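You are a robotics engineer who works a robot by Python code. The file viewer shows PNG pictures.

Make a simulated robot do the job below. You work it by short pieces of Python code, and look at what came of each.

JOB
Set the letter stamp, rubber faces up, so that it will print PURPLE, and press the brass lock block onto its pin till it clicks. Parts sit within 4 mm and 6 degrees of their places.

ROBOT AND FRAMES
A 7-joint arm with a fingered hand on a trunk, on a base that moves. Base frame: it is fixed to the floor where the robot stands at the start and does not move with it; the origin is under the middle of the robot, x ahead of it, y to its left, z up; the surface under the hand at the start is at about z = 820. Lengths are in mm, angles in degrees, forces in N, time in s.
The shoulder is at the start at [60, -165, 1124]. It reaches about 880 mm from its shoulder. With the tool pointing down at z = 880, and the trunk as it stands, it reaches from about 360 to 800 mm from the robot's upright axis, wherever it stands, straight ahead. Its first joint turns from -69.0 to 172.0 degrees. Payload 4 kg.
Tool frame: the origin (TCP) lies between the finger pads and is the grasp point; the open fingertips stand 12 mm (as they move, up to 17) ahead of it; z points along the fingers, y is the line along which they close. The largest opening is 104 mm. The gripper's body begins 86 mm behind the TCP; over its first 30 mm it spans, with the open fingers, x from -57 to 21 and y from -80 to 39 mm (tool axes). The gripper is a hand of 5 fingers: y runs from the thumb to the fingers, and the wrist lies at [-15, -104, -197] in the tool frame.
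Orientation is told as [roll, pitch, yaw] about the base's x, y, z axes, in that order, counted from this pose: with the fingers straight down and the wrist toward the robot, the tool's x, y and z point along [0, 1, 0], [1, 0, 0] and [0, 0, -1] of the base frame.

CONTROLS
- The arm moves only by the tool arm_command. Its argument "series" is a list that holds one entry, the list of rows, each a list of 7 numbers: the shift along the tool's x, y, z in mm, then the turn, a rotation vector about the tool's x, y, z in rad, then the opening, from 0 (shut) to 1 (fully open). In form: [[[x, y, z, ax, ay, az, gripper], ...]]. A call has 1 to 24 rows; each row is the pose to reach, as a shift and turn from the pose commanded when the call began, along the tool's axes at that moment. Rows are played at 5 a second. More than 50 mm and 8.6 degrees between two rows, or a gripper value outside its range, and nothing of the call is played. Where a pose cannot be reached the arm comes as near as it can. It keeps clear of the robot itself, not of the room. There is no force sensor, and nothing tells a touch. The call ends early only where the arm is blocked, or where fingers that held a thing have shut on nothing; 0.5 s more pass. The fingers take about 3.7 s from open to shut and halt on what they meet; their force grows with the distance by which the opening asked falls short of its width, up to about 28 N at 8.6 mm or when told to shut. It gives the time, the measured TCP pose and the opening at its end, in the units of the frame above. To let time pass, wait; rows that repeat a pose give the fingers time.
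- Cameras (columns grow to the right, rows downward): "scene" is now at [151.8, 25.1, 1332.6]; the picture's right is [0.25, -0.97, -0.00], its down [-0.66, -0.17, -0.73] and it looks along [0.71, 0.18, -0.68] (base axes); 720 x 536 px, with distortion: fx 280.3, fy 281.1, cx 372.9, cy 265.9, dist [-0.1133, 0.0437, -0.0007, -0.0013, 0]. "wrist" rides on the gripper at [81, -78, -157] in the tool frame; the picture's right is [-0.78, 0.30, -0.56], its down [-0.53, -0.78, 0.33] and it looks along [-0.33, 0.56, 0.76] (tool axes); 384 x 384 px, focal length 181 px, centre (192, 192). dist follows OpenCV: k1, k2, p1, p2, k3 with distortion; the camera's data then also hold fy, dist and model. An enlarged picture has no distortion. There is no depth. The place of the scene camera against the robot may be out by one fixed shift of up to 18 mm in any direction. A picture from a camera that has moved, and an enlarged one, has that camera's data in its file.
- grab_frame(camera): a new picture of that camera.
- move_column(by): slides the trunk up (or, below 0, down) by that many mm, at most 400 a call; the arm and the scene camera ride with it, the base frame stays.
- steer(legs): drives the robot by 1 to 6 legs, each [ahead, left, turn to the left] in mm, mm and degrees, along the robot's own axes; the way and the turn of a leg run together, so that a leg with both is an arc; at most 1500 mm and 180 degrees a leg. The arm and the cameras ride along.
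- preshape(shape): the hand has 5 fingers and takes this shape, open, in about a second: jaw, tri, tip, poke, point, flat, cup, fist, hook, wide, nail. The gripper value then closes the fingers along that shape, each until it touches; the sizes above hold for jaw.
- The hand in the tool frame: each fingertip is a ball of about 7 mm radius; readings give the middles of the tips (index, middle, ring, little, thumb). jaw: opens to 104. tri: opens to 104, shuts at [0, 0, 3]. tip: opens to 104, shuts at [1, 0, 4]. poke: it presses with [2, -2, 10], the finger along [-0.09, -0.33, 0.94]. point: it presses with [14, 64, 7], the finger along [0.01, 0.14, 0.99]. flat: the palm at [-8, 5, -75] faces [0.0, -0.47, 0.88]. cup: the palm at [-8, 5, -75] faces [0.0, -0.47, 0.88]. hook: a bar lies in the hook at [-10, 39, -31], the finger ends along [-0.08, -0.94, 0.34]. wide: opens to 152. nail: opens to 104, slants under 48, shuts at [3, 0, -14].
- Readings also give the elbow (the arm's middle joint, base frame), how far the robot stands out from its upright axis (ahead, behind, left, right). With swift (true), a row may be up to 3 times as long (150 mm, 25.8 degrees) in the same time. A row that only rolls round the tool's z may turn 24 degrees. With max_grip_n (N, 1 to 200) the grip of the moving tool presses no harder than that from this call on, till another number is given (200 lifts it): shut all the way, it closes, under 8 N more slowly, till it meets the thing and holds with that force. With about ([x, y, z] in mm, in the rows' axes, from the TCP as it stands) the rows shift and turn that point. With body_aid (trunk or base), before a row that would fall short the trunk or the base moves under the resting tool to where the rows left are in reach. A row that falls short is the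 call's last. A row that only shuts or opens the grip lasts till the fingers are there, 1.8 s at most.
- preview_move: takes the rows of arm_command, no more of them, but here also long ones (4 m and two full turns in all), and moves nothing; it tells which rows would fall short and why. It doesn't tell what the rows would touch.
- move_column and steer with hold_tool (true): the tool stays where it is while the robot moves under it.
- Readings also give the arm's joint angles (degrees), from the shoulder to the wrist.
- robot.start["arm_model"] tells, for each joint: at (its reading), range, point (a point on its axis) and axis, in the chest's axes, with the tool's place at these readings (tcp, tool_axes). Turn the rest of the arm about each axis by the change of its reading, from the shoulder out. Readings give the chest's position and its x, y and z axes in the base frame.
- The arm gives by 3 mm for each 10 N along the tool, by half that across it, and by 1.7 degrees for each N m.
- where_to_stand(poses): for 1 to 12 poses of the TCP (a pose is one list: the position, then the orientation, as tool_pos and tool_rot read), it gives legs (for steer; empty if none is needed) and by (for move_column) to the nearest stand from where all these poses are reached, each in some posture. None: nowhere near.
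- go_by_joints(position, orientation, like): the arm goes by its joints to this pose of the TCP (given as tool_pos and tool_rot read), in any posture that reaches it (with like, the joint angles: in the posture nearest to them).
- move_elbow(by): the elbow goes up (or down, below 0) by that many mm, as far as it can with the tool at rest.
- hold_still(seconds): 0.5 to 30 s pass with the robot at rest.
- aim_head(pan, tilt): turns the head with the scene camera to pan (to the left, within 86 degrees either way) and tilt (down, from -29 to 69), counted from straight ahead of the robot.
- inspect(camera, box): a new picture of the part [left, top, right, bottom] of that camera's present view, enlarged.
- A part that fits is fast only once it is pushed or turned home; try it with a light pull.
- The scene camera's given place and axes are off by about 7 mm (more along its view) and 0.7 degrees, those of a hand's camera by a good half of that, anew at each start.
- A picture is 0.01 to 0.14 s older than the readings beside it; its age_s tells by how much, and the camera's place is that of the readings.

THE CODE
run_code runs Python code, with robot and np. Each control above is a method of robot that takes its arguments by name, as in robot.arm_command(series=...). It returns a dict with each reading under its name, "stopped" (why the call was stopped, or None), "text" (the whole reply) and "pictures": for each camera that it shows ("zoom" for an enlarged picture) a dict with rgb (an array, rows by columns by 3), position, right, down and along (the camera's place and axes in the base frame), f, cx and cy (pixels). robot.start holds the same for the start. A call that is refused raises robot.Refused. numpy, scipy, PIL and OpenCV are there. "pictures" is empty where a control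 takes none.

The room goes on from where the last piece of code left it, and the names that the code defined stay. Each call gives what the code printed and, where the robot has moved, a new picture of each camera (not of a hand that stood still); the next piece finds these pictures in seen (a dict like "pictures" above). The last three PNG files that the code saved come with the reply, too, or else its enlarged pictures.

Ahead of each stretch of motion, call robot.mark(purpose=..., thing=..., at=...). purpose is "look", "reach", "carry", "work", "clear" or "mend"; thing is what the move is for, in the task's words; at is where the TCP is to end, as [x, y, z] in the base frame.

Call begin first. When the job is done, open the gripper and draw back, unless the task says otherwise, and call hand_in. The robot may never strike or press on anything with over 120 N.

Request:
begin()

```text
The code runs in /workdir/runs/start0.
t: 0.0
tool_pos: [381.8, 179.7, 1120.5]
tool_rot: [0.1, 0.2, 0.0]
grip_width: 103.8
shape: jaw
fingertips: [[5.2, 58.5, 2.9], [-11.3, 59.7, 4.2], [-27.7, 59.1, -0.2], [-43.2, 56.4, -19.5], [-0.1, -58.3, 1.9]]
joint angles: [116.2, -0.8, -76.3, 103.9, -97.6, 105.8, -77.7]
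elbow: [363.6, -140.9, 1278.6]
trunk travel left (down, up): [-619.0, 291.0]
robot x, y, heading: [1.6, 2.3, 0.2]
stands out: [458.0, 240.0, 240.0, 240.0]
chest position: [3.0, -0.1, 1123.6]
chest axes: [[1.0, 0.0, -0.0023], [0.0, 1.0, 0.0004], [0.0023, -0.0004, 1.0]]
head pan, tilt: [14.6, 43.0]
at 0 s; pictures: scene, wrist
```

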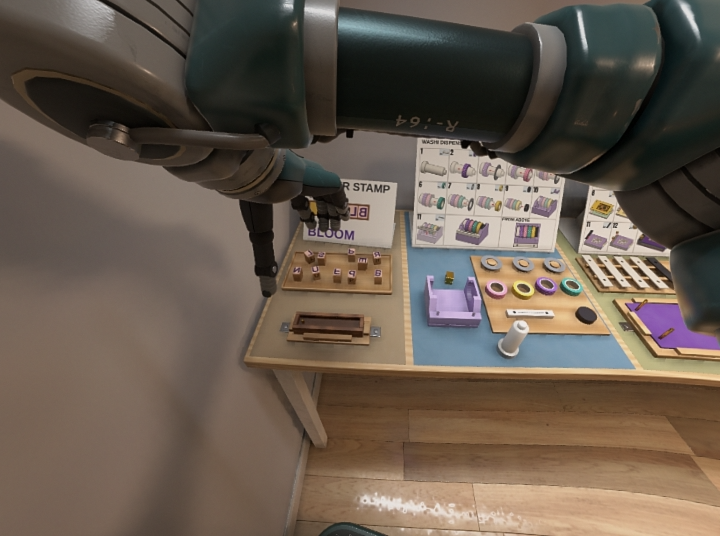

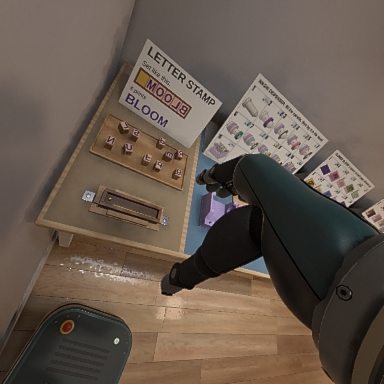

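```python
from PIL import Image
import cv2, json
print(robot.start.keys())
print(robot.start['arm_model'])
def save(p,name,scale=1):
    im=Image.fromarray(p['rgb'] if isinstance(p,dict) else p)
    if scale!=1: im=im.resize((int(im.width*scale),int(im.height*scale)),Image.LANCZOS)
    im.save(name)
def info(p): return {k:v for k,v in p.items() if k!='rgb'}
r=robot.inspect(camera='scene',box=[270,235,400,355]); z1=r['pictures']['zoom']; save(z1,'a.png'); print(info(z1), z1['rgb'].shape)
r=robot.inspect(camera='wrist',box=[75,95,205,235]); z2=r['pictures']['zoom']; save(z2,'b.png'); print(info(z2))
r=robot.inspect(camera='wrist',box=[110,30,230,150]); z3=r['pictures']['zoom']; save(z3,'c.png'); print(info(z3))
```

```text
dict_keys(['stopped', 'text', 't', 'tool_pos', 'tool_rot', 'grip_width', 'shape', 'fingertips', 'joint angles', 'elbow', 'trunk travel left (down, up)', 'robot x, y, heading', 'stands out', 'chest position', 'chest axes', 'head pan, tilt', 'pictures', 'arm_model'])
{'at': [116.22, -0.76, -76.29, 103.89, -97.55, 105.84, -77.68], 'range': [[-66.0, 170.0], [-23.0, 147.0], [-147.0, 147.0], [2.0, 144.0], [-164.0, 164.0], [-115.0, 115.0], [-172.0, 172.0]], 'point': [[57.4, -94.5, 0.1], [57.4, -164.5, 0.1], [148.8, -163.2, 45.4], [359.7, -140.5, 155.2], [342.9, -39.3, 174.4], [271.4, 165.2, 194.7], [304.7, 165.2, 150.9]], 'axis': [[0.0, -1.0, 0.0004], [0.4439, -0.0004, -0.8961], [0.896, 0.0135, 0.4439], [-0.4284, -0.2366, 0.872], [-0.3284, 0.9399, 0.0937], [-0.7782, -0.213, -0.5908], [0.6046, 0.0003, -0.7965]], 'slides': [False, False, False, False, False, False, False], 'tcp': [376.6, 180.2, -2.1], 'tool_axes': [[0.0001, 1.0, 0.0004], [1.0, -0.0001, 0.0036], [0.0036, 0.0004, -1.0]]}
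{'position': array([ 151.8,   25.1, 1332.6]), 'right': array([ 0.2513, -0.9679, -0.001 ]), 'down': array([-0.6615, -0.171 , -0.7302]), 'along': array([ 0.7066,  0.1841, -0.6832]), 'f': 1236.4, 'cx': 531.9, 'cy': 137.7, 'age_s': 0.026} (540, 720, 3)
{'position': array([ 304.8,  259.5, 1276.5]), 'right': array([ 0.2966, -0.777 ,  0.5551]), 'down': array([-0.777 , -0.5344, -0.3329]), 'along': array([ 0.5552, -0.3325, -0.7624]), 'f': 497.6, 'cx': 334.6, 'cy': 266.1, 'age_s': 0.03}
{'position': array([ 304.8,  259.5, 1276.5]), 'right': array([ 0.2966, -0.777 ,  0.5551]), 'down': array([-0.777 , -0.5344, -0.3329]), 'along': array([ 0.5552, -0.3325, -0.7624]), 'f': 580.5, 'cx': 262.4, 'cy': 518.4, 'age_s': 0.03}
at 0 s; pictures: a.png, b.png, c.png
```

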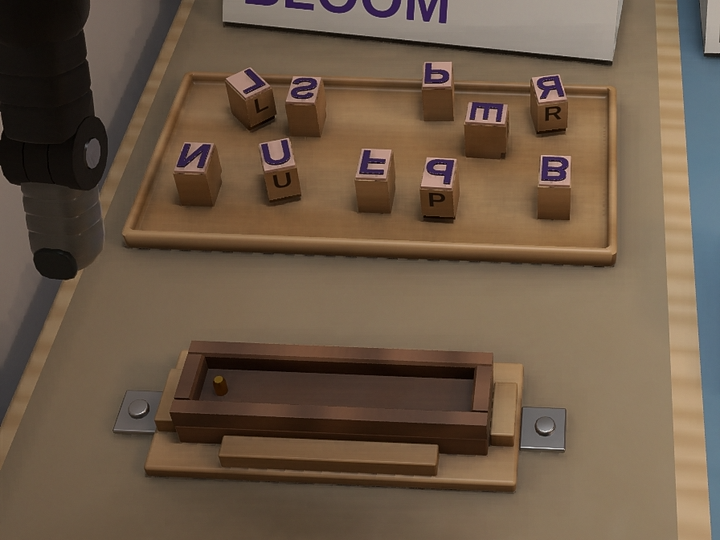

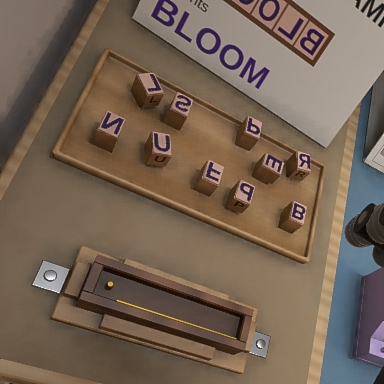

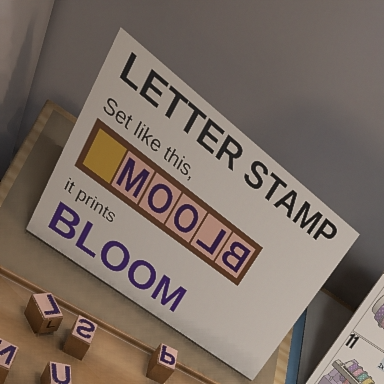

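```python
Z={}
def zoom(name,cam,box,scale=1):
    r=robot.inspect(camera=cam,box=box); z=r['pictures']['zoom']; Z[name]=z; save(z,name+'.png',scale); print(name,info(z),z['rgb'].shape); return z
zoom('s_l','scene',[283,243,343,288]);zoom('s_r','scene',[330,243,390,288]);zoom('s_b','scene',[420,255,480,300])
print(info(robot.start['pictures']['scene']))
```

```text
s_l {'position': array([ 151.8,   25.1, 1332.6]), 'right': array([ 0.2513, -0.9679, -0.001 ]), 'down': array([-0.6615, -0.171 , -0.7302]), 'along': array([ 0.7066,  0.1841, -0.6832]), 'f': 3308.9, 'cx': 1073.2, 'cy': 274.1, 'age_s': 0.026} (540, 720, 3)
s_r {'position': array([ 151.8,   25.1, 1332.6]), 'right': array([ 0.2513, -0.9679, -0.001 ]), 'down': array([-0.6615, -0.171 , -0.7302]), 'along': array([ 0.7066,  0.1841, -0.6832]), 'f': 3352.5, 'cx': 514.7, 'cy': 274.6, 'age_s': 0.026} (540, 720, 3)
s_b {'position': array([ 151.8,   25.1, 1332.6]), 'right': array([ 0.2513, -0.9679, -0.001 ]), 'down': array([-0.6615, -0.171 , -0.7302]), 'along': array([ 0.7066,  0.1841, -0.6832]), 'f': 3257.3, 'cx': -549.3, 'cy': 132.3, 'age_s': 0.026} (540, 720, 3)
{'position': array([ 151.8,   25.1, 1332.6]), 'right': array([ 0.2513, -0.9679, -0.001 ]), 'down': array([-0.6615, -0.171 , -0.7302]), 'along': array([ 0.7066,  0.1841, -0.6832]), 'f': 280.3, 'cx': 372.9, 'cy': 265.9, 'fy': 281.1, 'dist': array([-0.1133,  0.0437, -0.0007, -0.0013,  0.    ]), 'model': 'radial', 'age_s': 0.026}
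at 0 s; pictures: s_l.png, s_r.png, s_b.png
```

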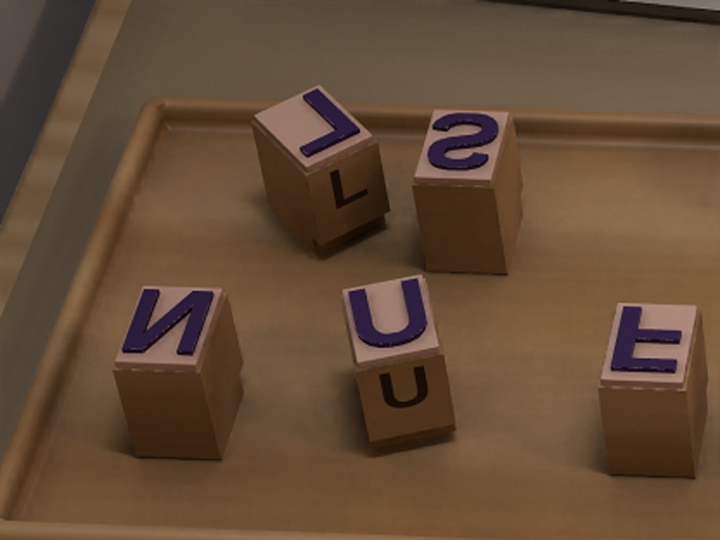

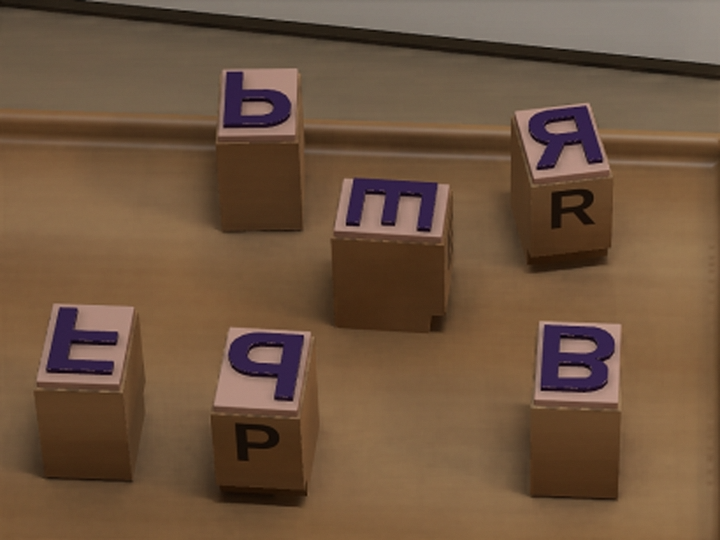

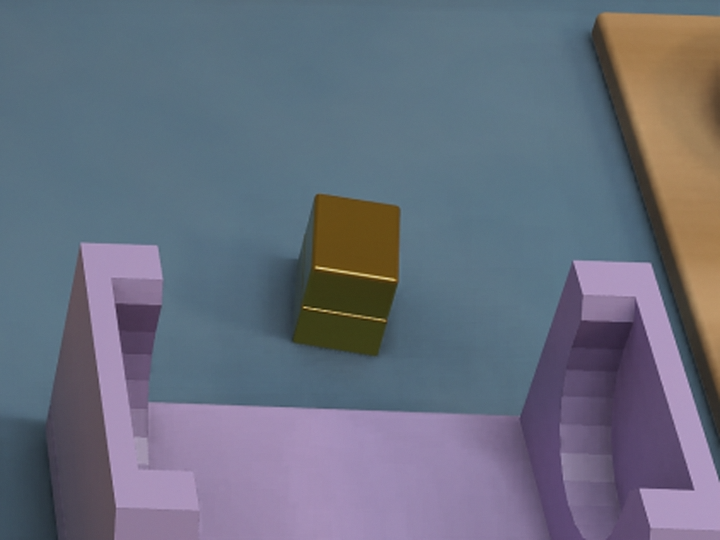

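```python
zoom('h_l','scene',[278,300,338,345]);zoom('h_r','scene',[325,302,385,347]);zoom('h_w','wrist',[85,170,175,240],2)
```

```text
h_l {'position': array([ 151.8,   25.1, 1332.6]), 'right': array([ 0.2513, -0.9679, -0.001 ]), 'down': array([-0.6615, -0.171 , -0.7302]), 'along': array([ 0.7066,  0.1841, -0.6832]), 'f': 3257.3, 'cx': 1125.9, 'cy': -396.9, 'age_s': 0.026} (540, 720, 3)
h_r {'position': array([ 151.8,   25.1, 1332.6]), 'right': array([ 0.2513, -0.9679, -0.001 ]), 'down': array([-0.6615, -0.171 , -0.7302]), 'along': array([ 0.7066,  0.1841, -0.6832]), 'f': 3301.0, 'cx': 573.4, 'cy': -425.0, 'age_s': 0.026} (540, 720, 3)
h_w {'position': array([ 304.8,  259.5, 1276.5]), 'right': array([ 0.2966, -0.777 ,  0.5551]), 'down': array([-0.777 , -0.5344, -0.3329]), 'along': array([ 0.5552, -0.3325, -0.7624]), 'f': 774.0, 'cx': 456.5, 'cy': 136.5, 'age_s': 0.03} (384, 384, 3)
at 0 s; pictures: h_l.png, h_r.png, h_w.png
```

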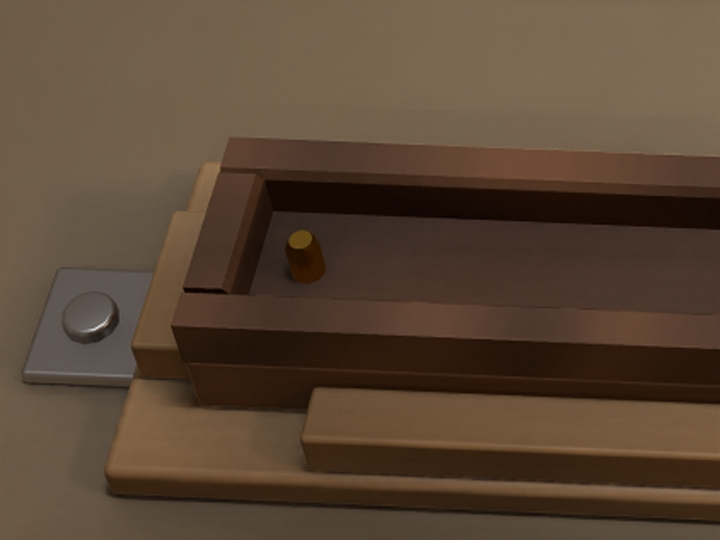

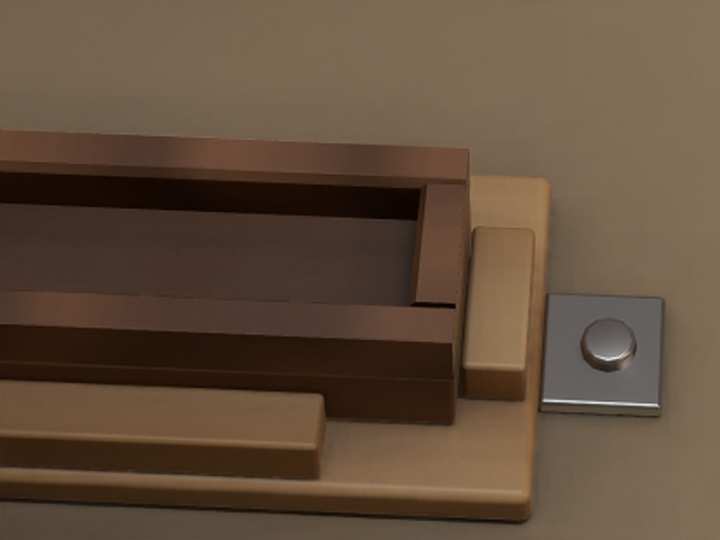

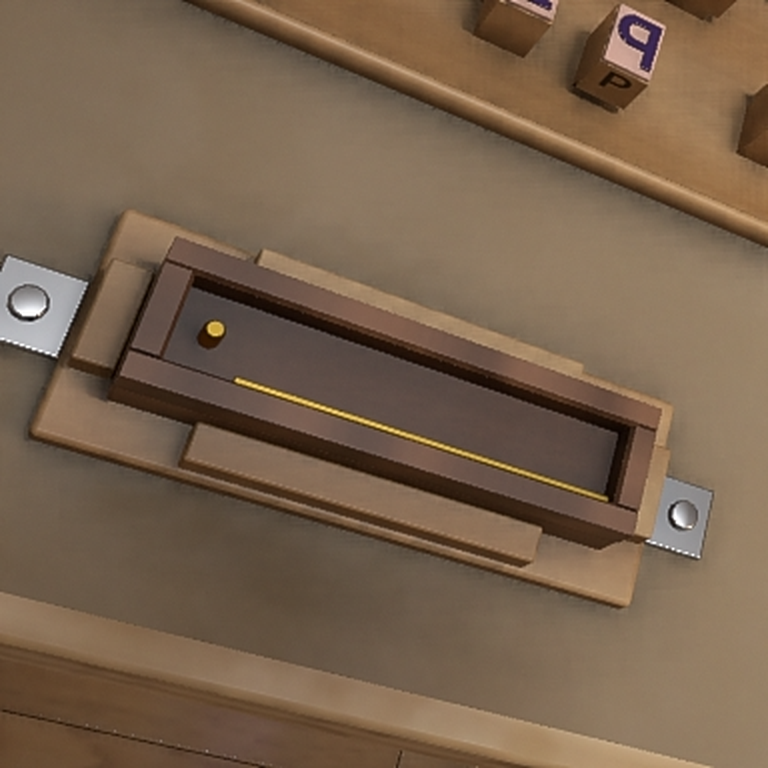

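```python
from scipy.spatial.transform import Rotation as Rot
from scipy.optimize import least_squares
np.set_printoptions(precision=2,suppress=True,linewidth=160)
def ray(p,u,v):
    d=np.array(p['right'])*(u-p['cx'])/p['f']+np.array(p['down'])*(v-p['cy'])/p.get('fy',p['f'])+np.array(p['along'])
    return np.array(p['position'],float),d/np.linalg.norm(d)
def onz(p,u,v,z):
    o,d=ray(p,u,v); return o+d*(z-o[2])/d[2]
def tri(*obs):
    A=np.zeros((3,3));b=np.zeros(3);rs=[ray(*o) for o in obs]
    for o,d in rs:
        M=np.eye(3)-np.outer(d,d);A+=M;b+=M@o
    X=np.linalg.solve(A,b)
    return X,[round(float(np.linalg.norm(np.cross(X-o,d))),2) for o,d in rs]
hw=Z['h_w']
pts={'pin':(('h_l',301,239),(215,329)),'FL':(('h_l',229,137),(176,237)),'NL':(('h_l',173,325),(112,384)),'FR':(('h_r',469,148),(661,408)),'NR':(('h_r',453,342),(636,537)),'bL':(('h_l',89,312),(28,301)),'bR':(('h_r',608,340),(684,514)),'P1':(('s_r',265,367),(638,36))}
for k,(a,b) in pts.items():
    print(k,*tri((Z[a[0]],a[1],a[2]),(hw,b[0]/2,b[1]/2)))
for k,(n,u,v) in {'P1':('s_r',265,367),'P2':('s_r',259,102),'E':('s_r',393,205),'R':('s_r',562,138),'U':('s_l',391,319),'L':('s_l',313,126),'S':('s_l',463,145),'brass':('s_b',357,237)}.items():
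    print(k,onz(Z[n],u,v,850))
```

```text
pin [467.68 261.56 835.93] [6.42, 6.42]
FL [483.98 283.47 838.98] [6.42, 6.42]
NL [441.16 274.45 838.87] [5.01, 5.01]
FR [516.79 136.8  836.91] [6.65, 6.65]
NR [474.21 127.28 838.66] [6.81, 6.81]
bL [458.68 306.21 808.78] [6.53, 6.53]
bR [501.83 105.83 807.84] [6.99, 6.99]
P1 [631.78 201.27 838.72] [7.33, 7.33]
P1 [611.34 197.67 850.  ]
P2 [691.19 224.51 850.  ]
E [665.61 186.05 850.  ]
R [696.17 156.12 850.  ]
U [601.6  290.69 850.  ]
L [655.32 332.43 850.  ]
S [657.66 297.37 850.  ]
brass [667.38 -36.82 850.  ]
at 0 s; pictures: none, as the robot has not moved
```

```python
def ray(p,u,v):
    if 'dist' in p:
        K=np.array([[p['f'],0,p['cx']],[0,p.get('fy',p['f']),p['cy']],[0,0,1]])
        x,y=cv2.undistortPointsIter(np.array([[[u,v]]],float),K,np.array(p['dist'],float),None,None,(3,50,1e-9))[0,0]
    else: x,y=(u-p['cx'])/p['f'],(v-p['cy'])/p.get('fy',p['f'])
    d=np.array(p['right'])*x+np.array(p['down'])*y+np.array(p['along'])
    return np.array(p['position'],float),d/np.linalg.norm(d)
S0=robot.start['pictures']['scene'];W0=robot.start['pictures']['wrist']
try:
    for n,(u,v,z) in {'wall1':(320,385,0),'wall2':(294,530,0),'leg':(322,446,0),'tabNL':(244,361,820),'tabN':(700,380,820),'tabFL':(303,215,820),'base':(345,523,250),'cardL':(303,239,820),'cardR':(392,248,820)}.items(): print(n,onz(S0,u,v,z))
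except Exception as e: print(e)
for n,(u,v,z) in {'tabNL':(36,222,820),'tabFL':(123,65,820),'wall':(20,312,0),'wall2':(52,245,0),'leg':(64,246,0),'base':(80,304,250),'cardL':(119,101,820),'cardR':(188,148,820)}.items(): print('w',n,onz(W0,u,v,z))
print(tri((S0,397,183),(W0,222,103)))
print(robot.start['text'])
```

```text
wall1 [646.23 420.43   0.  ]
wall2 [114.28 308.77   0.  ]
leg [395.8  312.16   0.  ]
tabNL [345.95 344.22 820.  ]
tabN [ 526.22 -539.2   820.  ]
tabFL [864.75 453.24 820.  ]
base [174.1  116.27 250.  ]
cardL [743.58 396.28 820.  ]
cardR [768.4  128.92 820.  ]
w tabNL [365.31 346.7  820.  ]
w tabFL [912.89 467.38 820.  ]
w wall [101.74 302.41  -0.  ]
w wall2 [403.18 369.53   0.  ]
w leg [421.54 317.24   0.  ]
w base [220.48 116.4  250.  ]
w cardL [765.11 397.92 820.  ]
w cardR [789.74 137.3  820.  ]
(array([879.81, 143.1 , 973.37]), [6.36, 6.36])
t: 0.0
tool_pos: [381.8, 179.7, 1120.5]
tool_rot: [0.1, 0.2, 0.0]
grip_width: 103.8
shape: jaw
fingertips: [[5.2, 58.5, 2.9], [-11.3, 59.7, 4.2], [-27.7, 59.1, -0.2], [-43.2, 56.4, -19.5], [-0.1, -58.3, 1.9]]
joint angles: [116.2, -0.8, -76.3, 103.9, -97.6, 105.8, -77.7]
elbow: [363.6, -140.9, 1278.6]
trunk travel left (down, up): [-619.0, 291.0]
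robot x, y, heading: [1.6, 2.3, 0.2]
stands out: [458.0, 240.0, 240.0, 240.0]
chest position: [3.0, -0.1, 1123.6]
chest axes: [[1.0, 0.0, -0.0023], [0.0, 1.0, 0.0004], [0.0023, -0.0004, 1.0]]
head pan, tilt: [14.6, 43.0]
at 0 s; pictures: none, as the robot has not moved
```

```python
# rubber top corners: far-left, far-right, near-right, near-left in picture
C={'L':('s_l',[(254,115),(322,85),(374,135),(306,167)]),'U':('s_l',[(345,290),(422,275),(439,347),(357,363)]),'S':('s_l',[(434,110),(510,111),(492,181),(415,179)]),
'P2':('s_r',[(222,70),(298,68),(297,135),(219,137)]),'E':('s_r',[(345,178),(449,180),(443,237),(335,233)]),'R':('s_r',[(515,110),(590,103),(608,170),(531,178)]),'P1':('s_r',[(229,327),(312,332),(302,410),(216,406)]),
'B':('s_r',[(539,321),(620,324),(618,403),(535,400)]),'brass':('s_b',[(317,194),(401,206),(397,280),(314,267)])}
for k,(n,c) in C.items():
    P=np.array([onz(Z[n],u,v,848) for u,v in c]); d1=(P[0]-P[3]+P[1]-P[2])/2; d2=(P[0]-P[1]+P[3]-P[2])/2
    print(k,P.mean(0),np.linalg.norm(d1).round(1),np.linalg.norm(d2).round(1),np.degrees(np.arctan2(d1[1],d1[0])).round(1),(np.degrees(np.arctan2(d2[1],d2[0]))-90).round(1))
for uv in [(12,360),(30,330),(55,308),(80,304),(110,312),(130,330),(132,350),(118,384)]: print(onz(W0,*uv,200),onz(W0,*uv,300))
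base=[[625,200,845,0,0,10],[680,188,845,0,0,100],[710,158,845,0,0,25],[615,293,845,0,0,35],[670,335,845,0,0,60],[680,-35,840,0,0,-10],[475,262,850,0,0,12.7],[500,150,850,0,0,12.7]]
for ex in ([],[[705,227,845,0,0,105],[500,150,850,0,0,-77]],[[705,227,845,0,0,-75],[500,150,850,0,0,103]],[[705,227,845,0,0,15],[500,150,850,0,0,-167]]):
    r=robot.where_to_stand(poses=base+ex); print(r['text'])
zoom('base','wrist',[0,240,144,384],2)
```

```text
L [657.71 333.61 848.  ] 23.0 17.3 54.3 52.9
U [603.65 291.93 848.  ] 23.0 16.8 30.7 30.9
S [659.79 298.55 848.  ] 23.8 17.2 12.3 12.8
P2 [693.38 225.31 848.  ] 23.2 17.2 16.6 16.8
E [667.2  186.56 848.  ] 18.2 23.0 10.6 12.1
R [697.75 156.74 848.  ] 23.1 17.0 23.3 23.0
P1 [612.88 198.32 848.  ] 22.9 17.5 11.8 10.2
B [630.91 136.49 848.  ] 23.2 16.9 12.2 11.5
brass [669.73 -37.1  848.  ] 22.5 17.2 1.2 2.0
[  0.27 222.04 200.  ] [ 28.56 225.52 300.  ]
[ 90.56 227.35 200.  ] [110.47 230.33 300.  ]
[176.91 192.02 200.  ] [188.79 198.29 300.  ]
[216.37 109.43 200.  ] [224.59 123.37 300.  ]
[223.75 -32.66 200.  ] [231.28  -5.52 300.  ]
[ 182.2  -163.35  200.  ] [ 193.59 -124.07  300.  ]
[ 113.47 -211.67  200.  ] [ 131.24 -167.9   300.  ]
[  -6.78 -206.96  200.  ] [  22.16 -163.63  300.  ]
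legs: [[225.0, 0.0, 0.0]]
by: 0.0
legs: [[225.0, 0.0, 0.0]]
by: 0.0
legs: [[225.0, 0.0, 0.0], [0.0, 0.0, 15.0]]
by: 0.0
legs: [[225.0, 0.0, 0.0]]
by: 0.0
base {'position': array([ 304.8,  259.5, 1276.5]), 'right': array([ 0.3 , -0.78,  0.56]), 'down': array([-0.78, -0.53, -0.33]), 'along': array([ 0.56, -0.33, -0.76]), 'f': 483.7, 'cx': 512.0, 'cy': -128.0, 'age_s': 0.03} (384, 384, 3)
at 0 s; pictures: scene, wrist, base.png
```

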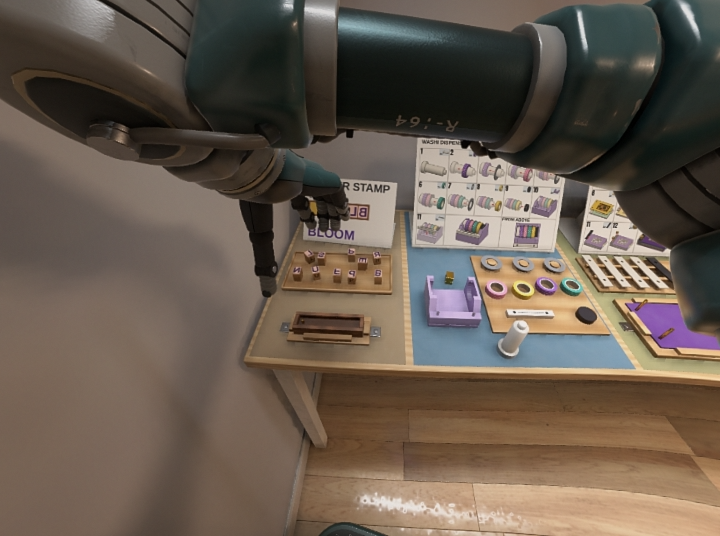

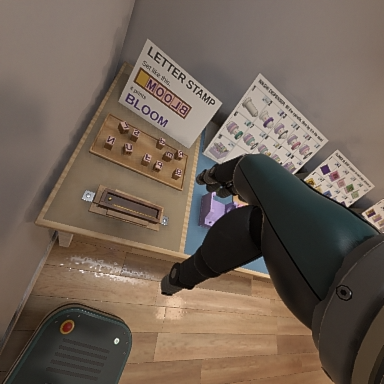

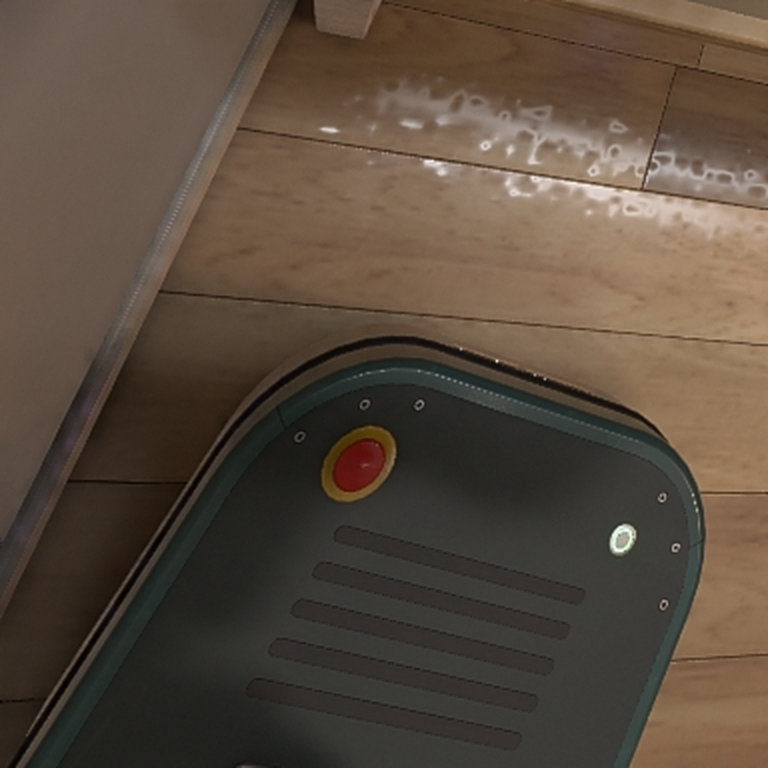

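```python
AM=robot.start['arm_model']
Q0=np.array(AM['at']);PT=np.array(AM['point']);AX=np.array(AM['axis']);AX/=np.linalg.norm(AX,axis=1)[:,None];RG=np.array(AM['range'])
T0=np.array(AM['tcp']);RT0=np.array(AM['tool_axes']).T
Rref=np.array([[0,1,0],[1,0,0],[0,0,-1.]]).T
def rpy2R(r): return Rot.from_euler('xyz',r,degrees=True).as_matrix()@Rref
def R2rpy(R): return Rot.from_matrix(R@Rref.T).as_euler('xyz',degrees=True)
def rod(a,t):
    K=np.array([[0,-a[2],a[1]],[a[2],0,-a[0]],[-a[1],a[0],0]]);return np.eye(3)+np.sin(t)*K+(1-np.cos(t))*K@K
def fk(q):
    R=np.eye(3);t=np.zeros(3);ps=[];ax=[]
    for i in range(7):
        ps.append(R@PT[i]+t);ax.append(R@AX[i])
        Ri=rod(AX[i],np.radians(q[i]-Q0[i])); t=R@(PT[i]-Ri@PT[i])+t;R=R@Ri
    return R@T0+t,R@RT0,np.array(ps),np.array(ax)
MID=RG.mean(1);HALF=(RG[:,1]-RG[:,0])/2
def ik(p,R,q,it=40,ns=0.05):
    q=q.copy()
    for k in range(it):
        pp,RR,ps,ax=fk(q)
        e=np.r_[(p-pp)/300,cv2.Rodrigues(R@RR.T)[0].ravel()]
        J=np.vstack([np.cross(ax,pp-ps).T/300,ax.T])
        Ji=J.T@np.linalg.inv(J@J.T+1e-4*np.eye(6))
        x=(q-MID)/HALF
        dq=Ji@e+((np.eye(7)-Ji@J)@(-ns*4*x**5) if k<it-5 else 0)
        dq*=min(1,0.3/max(1e-9,np.abs(dq).max()))
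        q=np.clip(q+np.degrees(dq),RG[:,0],RG[:,1])
    pp,RR,ps,ax=fk(q)
    return q,np.linalg.norm(p-pp)+np.degrees(np.linalg.norm(cv2.Rodrigues(R@RR.T)[0])),ps
def sim(stand,seq,q=Q0):
    x,y,h,col=stand;Rc=Rot.from_euler('z',h,degrees=True).as_matrix();pc=np.array([x,y,1123.6+col])
    p,R,_,_=fk(q);cur=np.r_[Rc@p+pc,R2rpy(Rc@R)[2]]
    for n,s in seq:
        s=np.array(s,float);worst=0
        for a in np.linspace(0,1,12)[1:]:
            c=cur+(s-cur)*a;q,e,ps=ik(Rc.T@(c[:3]-pc),Rc.T@rpy2R([0,0,c[3]]),q,it=10);worst=max(worst,e)
        cur=s;print('  %-6s err %5.1f'%(n,worst),q.round(0),'elbow',(Rc@ps[3]+pc).round(0))
seq=[('P1',[625,200,845,11]),('pl',[495,145,850,12.7]),('U',[615,293,845,31]),('R',[710,158,845,23]),('P2',[705,227,845,17]),('plP2',[485,200,850,192.7]),('L',[670,335,845,54]),('E',[680,188,845,101]),('plE',[475,240,850,12.7]),('brass',[680,-35,840,2])]
import time
for st in [(170,0,15,0),(150,0,30,0),(150,0,30,-120)]:
    t=time.time();print(st);sim(st,seq);print(time.time()-t)
```

```text
(170, 0, 15, 0)
  P1     err   0.0 [ 100.   13. -115.  110. -126.   75.  -68.] elbow [ 604. -116. 1175.]
  pl     err   0.0 [ 104.    9. -117.  135. -127.   87.  -46.] elbow [ 597.  -94. 1196.]
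  U      err   0.0 [  95.    6. -109.   98. -127.   66.  -90.] elbow [ 600.  -70. 1146.]
  R      err   0.0 [  91.   29. -106.  104. -131.   65.  -99.] elbow [ 603. -206. 1126.]
  P2     err   0.0 [  92.   15. -106.   94. -128.   69.  -91.] elbow [ 608. -126. 1130.]
  plP2   err 167.6 [  60.   -7.  -64.   73.  -86.  115. -172.] elbow [537.  -8. 966.]
  L      err 154.6 [  89.    6. -103.   81. -116.   49. -131.] elbow [ 600.  -70. 1115.]
  E      err  73.6 [  71.   26.  -75.   83.  -87.   63. -172.] elbow [ 591. -196. 1028.]
  plE    err  46.7 [  97.   -4. -109.  119. -123.   93.  -51.] elbow [ 582.  -17. 1158.]
  brass  err   0.0 [  90.   58. -108.  127. -139.   75.  -87.] elbow [ 531. -360. 1119.]
0.2629971504211426
(150, 0, 30, 0)
  P1     err   0.0 [  99.   33. -116.  117. -129.   79.  -68.] elbow [ 620. -117. 1162.]
  pl     err   0.0 [ 100.   28. -118.  141. -130.   93.  -46.] elbow [ 618.  -88. 1170.]
  U      err   0.0 [  93.   25. -108.  106. -131.   70.  -88.] elbow [ 619.  -68. 1137.]
  R      err   0.0 [  87.   50. -101.  110. -133.   68. -100.] elbow [ 608. -210. 1109.]
  P2     err   0.0 [  89.   36. -103.  101. -131.   73.  -91.] elbow [ 622. -130. 1116.]
  plP2   err 160.7 [  56.   10.  -55.   85.  -86.  115. -172.] elbow [552. -10. 944.]
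  L      err 147.7 [  86.   26.  -99.   89. -122.   53. -129.] elbow [ 619.  -73. 1102.]
  E      err  71.5 [  68.   47.  -71.   91.  -85.   61. -172.] elbow [ 600. -201. 1038.]
  plE    err  44.6 [  95.   14. -109.  125. -125.   97.  -48.] elbow [ 603.   -2. 1144.]
  brass  err   0.0 [  82.   80. -100.  131. -141.   75.  -90.] elbow [ 517. -360. 1110.]
0.23300623893737793
(150, 0, 30, -120)
  P1     err   0.0 [ 114.   35. -110.  118. -112.   83.  -76.] elbow [ 603. -137. 1114.]
  pl     err   0.0 [ 121.   32. -108.  142. -105.   90.  -54.] elbow [ 588. -127. 1153.]
  U      err   0.0 [ 107.   27. -104.  107. -114.   74.  -95.] elbow [ 609.  -81. 1093.]
  R      err   0.0 [ 103.   50.  -99.  112. -117.   75. -107.] elbow [ 603. -217. 1053.]
  P2     err   0.0 [ 104.   37. -101.  103. -117.   78.  -97.] elbow [ 616. -137. 1068.]
  plP2   err 206.3 [  62.    0.  -37.   78.  -72.  115. -172.] elbow [544.  50. 860.]
  L      err 180.3 [  93.   27.  -88.   91. -112.   65. -136.] elbow [ 620.  -78. 1023.]
  E      err  59.6 [  73.   45.  -58.   92.  -84.   77. -172.] elbow [ 608. -189.  941.]
  plE    err  36.7 [ 115.   16. -103.  127. -103.   93.  -53.] elbow [ 580.  -26. 1142.]
  brass  err   0.0 [ 104.   81.  -98.  133. -121.   86. -100.] elbow [ 510. -367. 1019.]
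0.22034883499145508
at 0 s; pictures: none, as the robot has not moved
```

```python
def yawrange(stand,p,verbose=False):
    x,y,h,col=stand;Rc=Rot.from_euler('z',h,degrees=True).as_matrix();pc=np.array([x,y,1123.6+col])
    pl=Rc.T@(np.array(p,float)-pc)
    q0,e,ps=ik(pl,Rc.T@rpy2R([0,0,20]),Q0,it=60)
    if e>1: return None
    out=[]
    for s in (-1,1):
        q=q0;yw=20
        while abs(yw)<260:
            q2,e,ps=ik(pl,Rc.T@rpy2R([0,0,yw+4*s]),q,it=15)
            if e>0.5 or (np.abs(q2-MID)>HALF-2).any(): break
            q=q2;yw+=4*s
            if verbose and yw%20==0: print(yw,q.round(0),(Rc@ps[3]+pc).round(0))
        out.append((yw,int(np.argmax(np.abs(q2-MID)-HALF))+1))
    return out
locs={'h1':[498,147,850],'h4':[486,200,850],'P2':[705,227,845],'E':[680,188,845],'L':[670,335,845],'br':[680,-35,845]}
for st in [(100,0,0,0),(170,0,0,0),(225,0,0,0),(100,0,15,0),(170,0,15,0),(100,0,30,0),(150,0,30,0),(170,0,15,100),(170,0,15,200),(170,0,15,-120),(120,0,30,100),(120,0,30,-150)]:
    print(st,{k:yawrange(st,p) for k,p in locs.items()})
```

```text
(100, 0, 0, 0) {'h1': [(-260, 7), (84, 7)], 'h4': [(-40, 2), (84, 7)], 'P2': [(-24, 2), (52, 7)], 'E': [(-48, 2), (56, 7)], 'L': None, 'br': [(-144, 6), (48, 7)]}
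(170, 0, 0, 0) {'h1': [(-256, 7), (92, 7)], 'h4': [(-16, 2), (96, 7)], 'P2': [(-32, 2), (64, 7)], 'E': [(-60, 2), (68, 7)], 'L': [(20, 2), (68, 7)], 'br': [(-260, 7), (56, 7)]}
(225, 0, 0, 0) {'h1': [(-24, 2), (160, 5)], 'h4': [(8, 2), (104, 7)], 'P2': [(-36, 2), (72, 7)], 'E': [(-60, 2), (76, 7)], 'L': [(20, 2), (76, 7)], 'br': [(-260, 4), (60, 7)]}
(100, 0, 15, 0) {'h1': [(-260, 7), (88, 7)], 'h4': [(-256, 7), (92, 7)], 'P2': [(-68, 2), (60, 7)], 'E': [(-100, 6), (64, 7)], 'L': [(-24, 2), (64, 7)], 'br': [(-260, 6), (48, 7)]}
(170, 0, 15, 0) {'h1': [(-252, 7), (96, 7)], 'h4': [(-248, 7), (100, 7)], 'P2': [(-96, 6), (72, 7)], 'E': [(-260, 7), (72, 7)], 'L': [(-32, 2), (76, 7)], 'br': [(-260, 4), (56, 7)]}
(100, 0, 30, 0) {'h1': [(-256, 7), (88, 7)], 'h4': [(-252, 7), (96, 7)], 'P2': [(-100, 6), (64, 7)], 'E': [(-124, 6), (68, 7)], 'L': [(-60, 2), (68, 7)], 'br': [(-260, 4), (48, 7)]}
(150, 0, 30, 0) {'h1': [(-252, 7), (20, 4)], 'h4': [(-244, 7), (104, 7)], 'P2': [(-116, 6), (72, 7)], 'E': [(-260, 7), (72, 7)], 'L': [(-80, 6), (76, 7)], 'br': [(-260, 4), (52, 7)]}
(170, 0, 15, 100) {'h1': [(-260, 7), (108, 3)], 'h4': [(-260, 7), (112, 3)], 'P2': [(-84, 2), (72, 7)], 'E': [(-260, 7), (76, 7)], 'L': [(-24, 2), (72, 7)], 'br': [(-260, 4), (60, 7)]}
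(170, 0, 15, 200) {'h1': [(-260, 7), (20, 5)], 'h4': [(-260, 7), (28, 5)], 'P2': [(-60, 2), (68, 7)], 'E': [(-92, 2), (76, 3)], 'L': [(-8, 2), (68, 7)], 'br': [(20, 5), (68, 3)]}
(170, 0, 15, -120) {'h1': [(-260, 3), (96, 7)], 'h4': [(-260, 3), (100, 7)], 'P2': [(-80, 6), (68, 7)], 'E': [(-96, 6), (72, 7)], 'L': [(-32, 2), (72, 7)], 'br': [(-260, 7), (56, 7)]}
(120, 0, 30, 100) {'h1': [(-260, 7), (100, 3)], 'h4': [(-260, 7), (104, 3)], 'P2': [(-96, 6), (68, 7)], 'E': [(-260, 7), (72, 7)], 'L': [(-56, 2), (72, 7)], 'br': [(-260, 4), (52, 7)]}
(120, 0, 30, -150) {'h1': [(-256, 7), (88, 7)], 'h4': [(-252, 7), (96, 7)], 'P2': [(-80, 6), (64, 7)], 'E': [(-92, 6), (68, 7)], 'L': [(-60, 6), (72, 7)], 'br': [(-88, 6), (48, 7)]}
at 0 s; pictures: none, as the robot has not moved
```

```python
def segd(a,b,c,d):
    s=np.linspace(0,1,40)[:,None];A=a+(b-a)*s;B=c+(d-c)*s
    return np.linalg.norm(A[:,None]-B[None],axis=2).min()
def view(stand,p,yaw,tg=None):
    x,y,h,col=stand;Rc=Rot.from_euler('z',h,degrees=True).as_matrix();pc=np.array([x,y,1123.6+col]);p=np.array(p,float);tg=p if tg is None else np.array(tg,float)
    R=rpy2R([0,0,yaw]);q,e,ps=ik(Rc.T@(p-pc),Rc.T@R,Q0,it=60);ps=ps@Rc.T+pc
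    pa=pc+Rc@[60,0,0];d=tg-pa;d[2]=0;cam=pa+d/np.linalg.norm(d)*92+[0,0,205]
    T=lambda v:p+R@np.array(v,float)
    caps=[(ps[1],ps[3],55),(ps[3],ps[5],40),(ps[5],ps[6],48),(T([-15,-45,-110]),T([-15,10,-90]),40),(T([0,-20,0]),T([0,-50,-70]),12)]
    return [int(segd(cam,tg+[0,0,-8],a,b)-r) for a,b,r in caps],ps[3].round(0)
for st in [(120,0,30,0),(120,0,30,-150),(120,0,30,-250),(170,-80,35,0),(170,-80,35,-150),(170,-80,35,-220),(200,-150,45,0),(200,-150,45,-100),(200,-150,45,-180),(220,-200,50,-100)]:
    print(st,view(st,[498,147,850],12.7),view(st,[475,262,850],12.7),view(st,[625,200,845],12.7,[486,200,850])[0]);print('    ',{k:yawrange(st,p) for k,p in locs.items()})
```

```text
(120, 0, 30, 0) ([153, -33, -44, -23, -1], array([ 590., -121., 1162.])) ([158, -13, -21, -18, 2], array([ 562.,    8., 1194.])) [182, 82, 74, 98, 99]
     {'h1': [(-256, 7), (92, 7)], 'h4': [(-252, 7), (96, 7)], 'P2': [(-104, 6), (68, 7)], 'E': [(-260, 7), (68, 7)], 'L': [(-68, 2), (72, 7)], 'br': [(-260, 4), (52, 7)]}
(120, 0, 30, -150) ([167, 0, -8, -4, -7], array([ 555., -161., 1123.])) ([170, 20, 5, 1, 0], array([ 532.,  -36., 1152.])) [192, 107, 99, 105, 99]
     {'h1': [(-256, 7), (88, 7)], 'h4': [(-252, 7), (96, 7)], 'P2': [(-80, 6), (64, 7)], 'E': [(-92, 6), (68, 7)], 'L': [(-60, 6), (72, 7)], 'br': [(-88, 6), (48, 7)]}
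(120, 0, 30, -250) ([179, 38, 20, 15, -8], array([ 525., -185., 1065.])) ([177, 54, 33, 21, -2], array([ 505.,  -65., 1096.])) [199, 129, 113, 110, 99]
     {'h1': [(-96, 6), (92, 7)], 'h4': [(-88, 6), (96, 7)], 'P2': [(-64, 6), (64, 7)], 'E': [(-68, 6), (68, 7)], 'L': [(-48, 6), (68, 7)], 'br': [(-44, 6), (48, 7)]}
(170, -80, 35, 0) ([145, -26, -31, -28, 3], array([ 620.,  -62., 1205.])) ([150, 1, -3, -9, 3], array([ 575.,   21., 1196.])) [191, 75, 67, 93, 99]
     {'h1': [(-244, 7), (104, 7)], 'h4': [(-240, 7), (108, 7)], 'P2': [(-92, 6), (76, 7)], 'E': [(-260, 7), (80, 7)], 'L': [(-48, 2), (80, 7)], 'br': [(-260, 4), (64, 7)]}
(170, -80, 35, -150) ([163, 4, -8, -7, 0], array([ 589., -122., 1162.])) ([155, 33, 20, 9, 2], array([ 549.,  -22., 1158.])) [199, 100, 92, 102, 99]
     {'h1': [(-248, 7), (104, 7)], 'h4': [(-256, 3), (104, 7)], 'P2': [(-72, 6), (76, 7)], 'E': [(-84, 6), (76, 7)], 'L': [(-52, 2), (76, 7)], 'br': [(-104, 6), (64, 7)]}
(170, -80, 35, -220) ([173, 27, 10, 5, -1], array([ 572., -151., 1121.])) ([158, 52, 37, 21, 1], array([ 533.,  -45., 1123.])) [202, 115, 104, 106, 99]
     {'h1': [(-252, 7), (104, 7)], 'h4': [(-260, 3), (104, 7)], 'P2': [(-60, 6), (72, 7)], 'E': [(-68, 6), (76, 7)], 'L': [(-44, 2), (76, 7)], 'br': [(-64, 6), (64, 7)]}
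(200, -150, 45, 0) ([141, -7, -16, -19, 3], array([ 631.,  -42., 1210.])) ([144, 16, 11, 0, 3], array([ 582.,   22., 1188.])) [191, 75, 67, 92, 98]
     {'h1': [(-236, 7), (112, 7)], 'h4': [(-232, 7), (112, 7)], 'P2': [(-84, 6), (84, 7)], 'E': [(-260, 7), (88, 7)], 'L': [(-40, 2), (84, 7)], 'br': [(-260, 7), (76, 7)]}
(200, -150, 45, -100) ([150, 10, -3, -8, 2], array([ 617.,  -79., 1188.])) ([145, 36, 25, 11, 3], array([ 570.,   -2., 1167.])) [196, 91, 83, 97, 99]
     {'h1': [(-236, 7), (112, 7)], 'h4': [(-244, 3), (112, 7)], 'P2': [(-72, 6), (80, 7)], 'E': [(-88, 6), (84, 7)], 'L': [(-40, 2), (84, 7)], 'br': [(-260, 7), (72, 7)]}
(200, -150, 45, -180) ([160, 29, 12, 4, 0], array([ 603., -115., 1152.])) ([146, 54, 41, 23, 3], array([ 556.,  -26., 1136.])) [199, 107, 97, 102, 99]
     {'h1': [(-252, 3), (112, 7)], 'h4': [(-252, 3), (112, 7)], 'P2': [(-60, 6), (80, 7)], 'E': [(-68, 6), (84, 7)], 'L': [(-36, 2), (80, 7)], 'br': [(-64, 6), (72, 7)]}
(220, -200, 50, -100) ([148, 23, 8, 0, 3], array([ 620.,  -78., 1185.])) ([139, 44, 36, 18, 3], array([ 569.,   -8., 1154.])) [196, 93, 85, 97, 99]
     {'h1': [(-232, 7), (112, 7)], 'h4': [(-244, 3), (116, 7)], 'P2': [(-64, 6), (84, 7)], 'E': [(-76, 6), (88, 7)], 'L': [(-28, 2), (84, 7)], 'br': [(-260, 7), (80, 7)]}
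at 0 s; pictures: none, as the robot has not moved
```

```python
robot.mark(purpose='reach',thing='letter P',at=[625,200,845])
st=robot.preshape(shape='tip');print(st['text'])
zoom('f_s','scene',[225,170,385,310]);zoom('f_w','wrist',[130,140,290,300],2)
```

```text
t: 0.9
tool_pos: [381.6, 180.0, 1120.3]
tool_rot: [0.1, 0.2, 0.0]
grip_width: 103.6
shape: tip
fingertips: [[-0.4, 57.4, 3.2], [-8.5, -4.0, -41.9], [-24.8, -8.2, -50.9], [-35.9, -8.7, -56.2], [-0.1, -58.3, 1.9]]
joint angles: [116.2, -0.8, -76.3, 103.8, -97.5, 105.8, -77.7]
elbow: [363.6, -140.9, 1278.6]
trunk travel left (down, up): [-619.0, 291.0]
robot x, y, heading: [1.6, 2.3, 0.2]
stands out: [449.0, 240.0, 240.0, 240.0]
chest position: [2.9, -0.1, 1123.6]
chest axes: [[1.0, 0.0, -0.0023], [0.0, 1.0, 0.0004], [0.0023, -0.0004, 1.0]]
head pan, tilt: [14.6, 43.0]
f_s {'position': array([ 151.8,   25.1, 1332.6]), 'right': array([ 0.25, -0.97, -0.  ]), 'down': array([-0.66, -0.17, -0.73]), 'along': array([ 0.71,  0.18, -0.68]), 'f': 1045.5, 'cx': 623.5, 'cy': 370.5, 'age_s': 0.023} (540, 720, 3)
f_w {'position': array([ 304.9,  259.8, 1276.4]), 'right': array([ 0.3 , -0.78,  0.55]), 'down': array([-0.78, -0.53, -0.33]), 'along': array([ 0.55, -0.33, -0.76]), 'f': 435.4, 'cx': 148.8, 'cy': 124.8, 'age_s': 0.027} (384, 384, 3)
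at 1 s; pictures: scene, wrist, f_s.png, f_w.png
```

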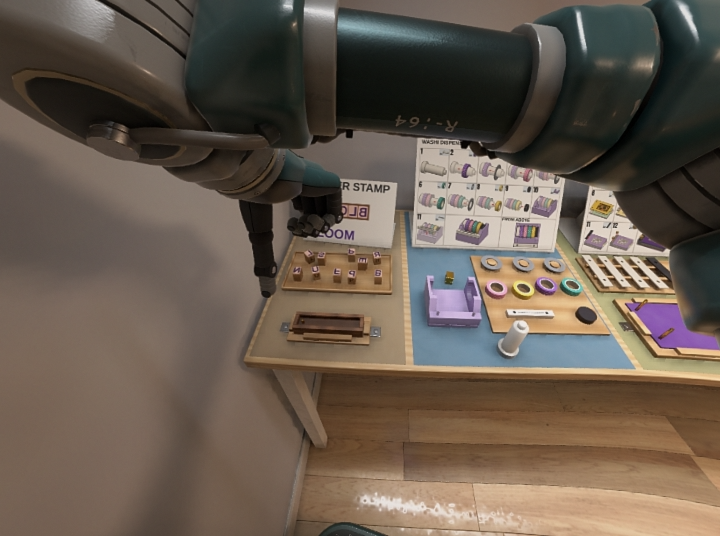

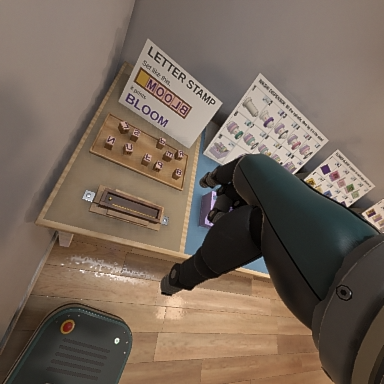

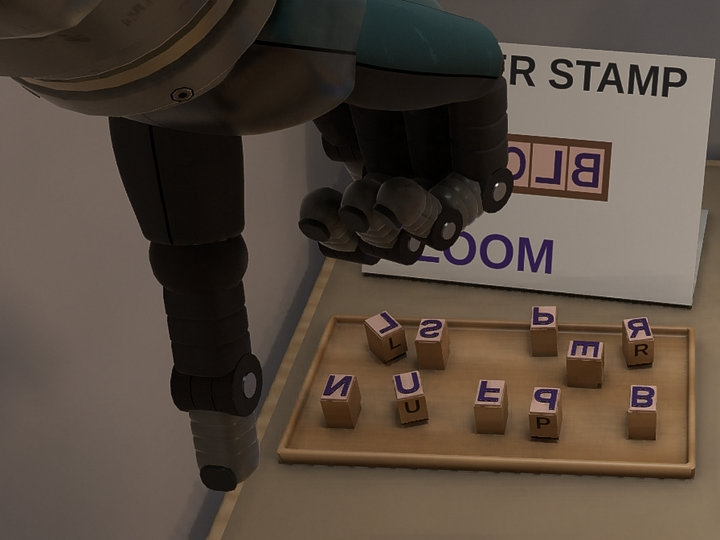

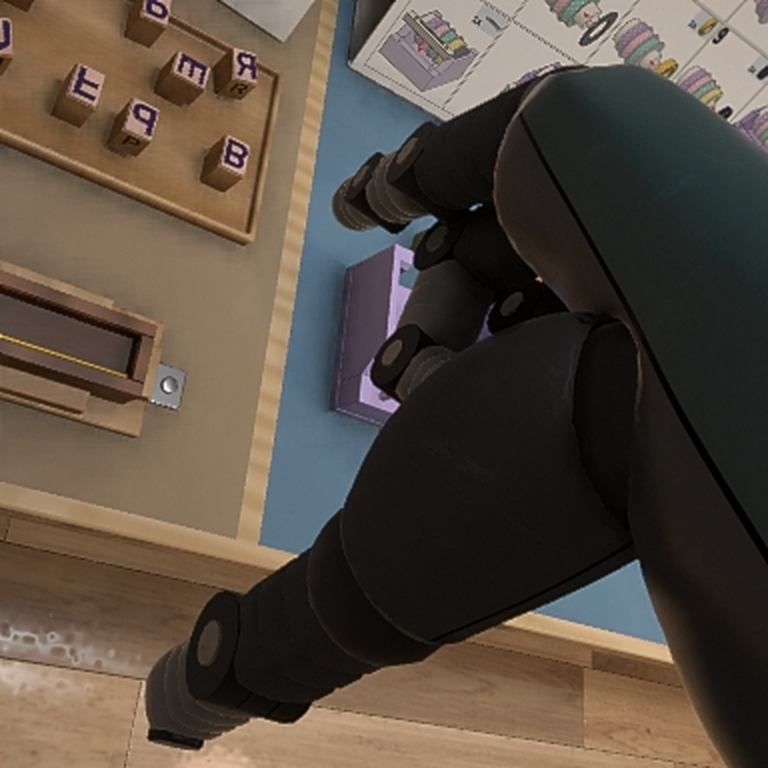

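```python
cmd={'p':np.array([381.7,179.85,1120.4]),'R':rpy2R([0.1,0.2,0.0]),'g':1.0}
LOG=[]
def show(s):
    print('t',s['t'],'pos',s['tool_pos'],'rot',s['tool_rot'],'grip',s['grip_width'],'stopped',s['stopped'])
    print('   cmd',cmd['p'],R2rpy(cmd['R']),'tips',s['fingertips'][0],s['fingertips'][4],'q',s['joint angles'],'elbow',s['elbow'],'chest',s['chest position'])
def rows_of(poses):
    return [[*map(float,cmd['R'].T@(np.array(p)-cmd['p'])),*map(float,Rot.from_matrix(cmd['R'].T@R).as_rotvec()),float(np.clip(g,0,1))] for p,R,g in poses]
def play(poses,**kw):
    global st
    assert len(poses)<=24,len(poses)
    st=robot.arm_command(series=[rows_of(poses)],**kw)
    cmd['p'],cmd['R'],cmd['g']=np.array(poses[-1][0],float),poses[-1][1],poses[-1][2]
    LOG.append((dict(cmd),st));show(st)
    if st['stopped'] or 'short' in st['text']: print(st['text'])
    return st
def preview(poses):
    r=robot.preview_move(series=[rows_of(poses)]);print(r['text']);return r
def line(p,R=None,g=None,n=8,frm=None,ease=True):
    p0,R0,g0=frm if frm else (cmd['p'],cmd['R'],cmd['g'])
    R=R0 if R is None else R;g=g0 if g is None else g;p=np.array(p,float)
    rv=Rot.from_matrix(R@R0.T).as_rotvec();out=[]
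    for i in range(1,n+1):
        s=i/n;a=(0.5*s+0.5*(3*s*s-2*s**3)) if ease else s
        out.append((p0+(p-p0)*a,Rot.from_rotvec(rv*a).as_matrix()@R0,g0+(g-g0)*s))
    return out
ps=line([520,175,935],rpy2R([0,0,12]),0.42,n=12)
preview(ps)
play(ps)
```

```text
every row is in reach
fingertips at the last pose, as now bent (base frame): [[576.0, 187.0, 933.0], [517.0, 165.0, 977.0], [517.0, 149.0, 986.0], [518.0, 138.0, 991.0], [462.0, 162.0, 933.0]]
t 4.5 pos [521.1, 175.4, 936.5] rot [-0.2, -0.1, 11.9] grip 42.5 stopped None
   cmd [520. 175. 935.] [ 0.  0. 12.] tips [0.0, 28.6, 3.6] [0.2, -30.7, 3.5] q [100.9, 5.1, -99.6, 96.4, -117.9, 75.1, -94.1] elbow [394.1, -177.8, 1184.4] chest [3.9, -0.5, 1122.3]
at 4 s; pictures: scene, wrist
```

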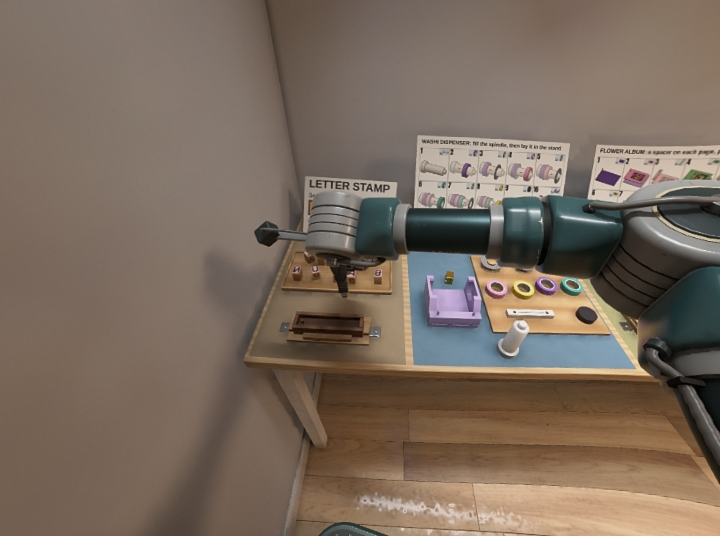

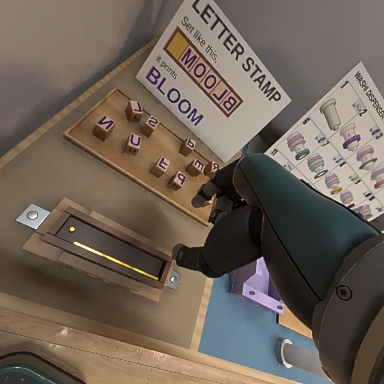

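```python
def zoom(name,cam,box,scale=None,sv=True):
    r=robot.inspect(camera=cam,box=[int(round(b)) for b in box]); z=r['pictures']['zoom']; z['cam']=cam; z['tp']=np.array(st['tool_pos']); z['tR']=rpy2R(st['tool_rot']); z['tips']=np.array(st['fingertips'])
    z['scale']=scale or (2 if cam=='wrist' else 1); Z[name]=z
    if sv: save(z,name+'.png',z['scale'])
    return z
for k in ['s_l','s_r','s_b','h_l','h_r','h_w']:
    Z[k].update(cam='wrist' if k=='h_w' else 'scene',tp=np.array(robot.start['tool_pos']),tR=rpy2R(robot.start['tool_rot']),scale=2 if k=='h_w' else 1)
zoom('t1','scene',[315,262,375,307],sv=False)
zoom('w1d','wrist',[85,92,165,172],sv=False)
zoom('w1a','wrist',[15,180,105,270]);zoom('w1b','wrist',[110,228,190,308]);zoom('w1c','wrist',[145,125,225,205])
z=Z['w1a'];print(z['tR'].T@(z['position']-z['tp']),[z['tR'].T@z[k] for k in('right','down','along')],z['f'],z['cx'],z['cy'])
```

```text
[  80.74  -78.97 -156.22] [array([-0.78,  0.29, -0.55]), array([-0.53, -0.78,  0.33]), array([-0.33,  0.56,  0.76])] 774.0 755.2 51.2
at 4 s; pictures: w1a.png, w1b.png, w1c.png
```

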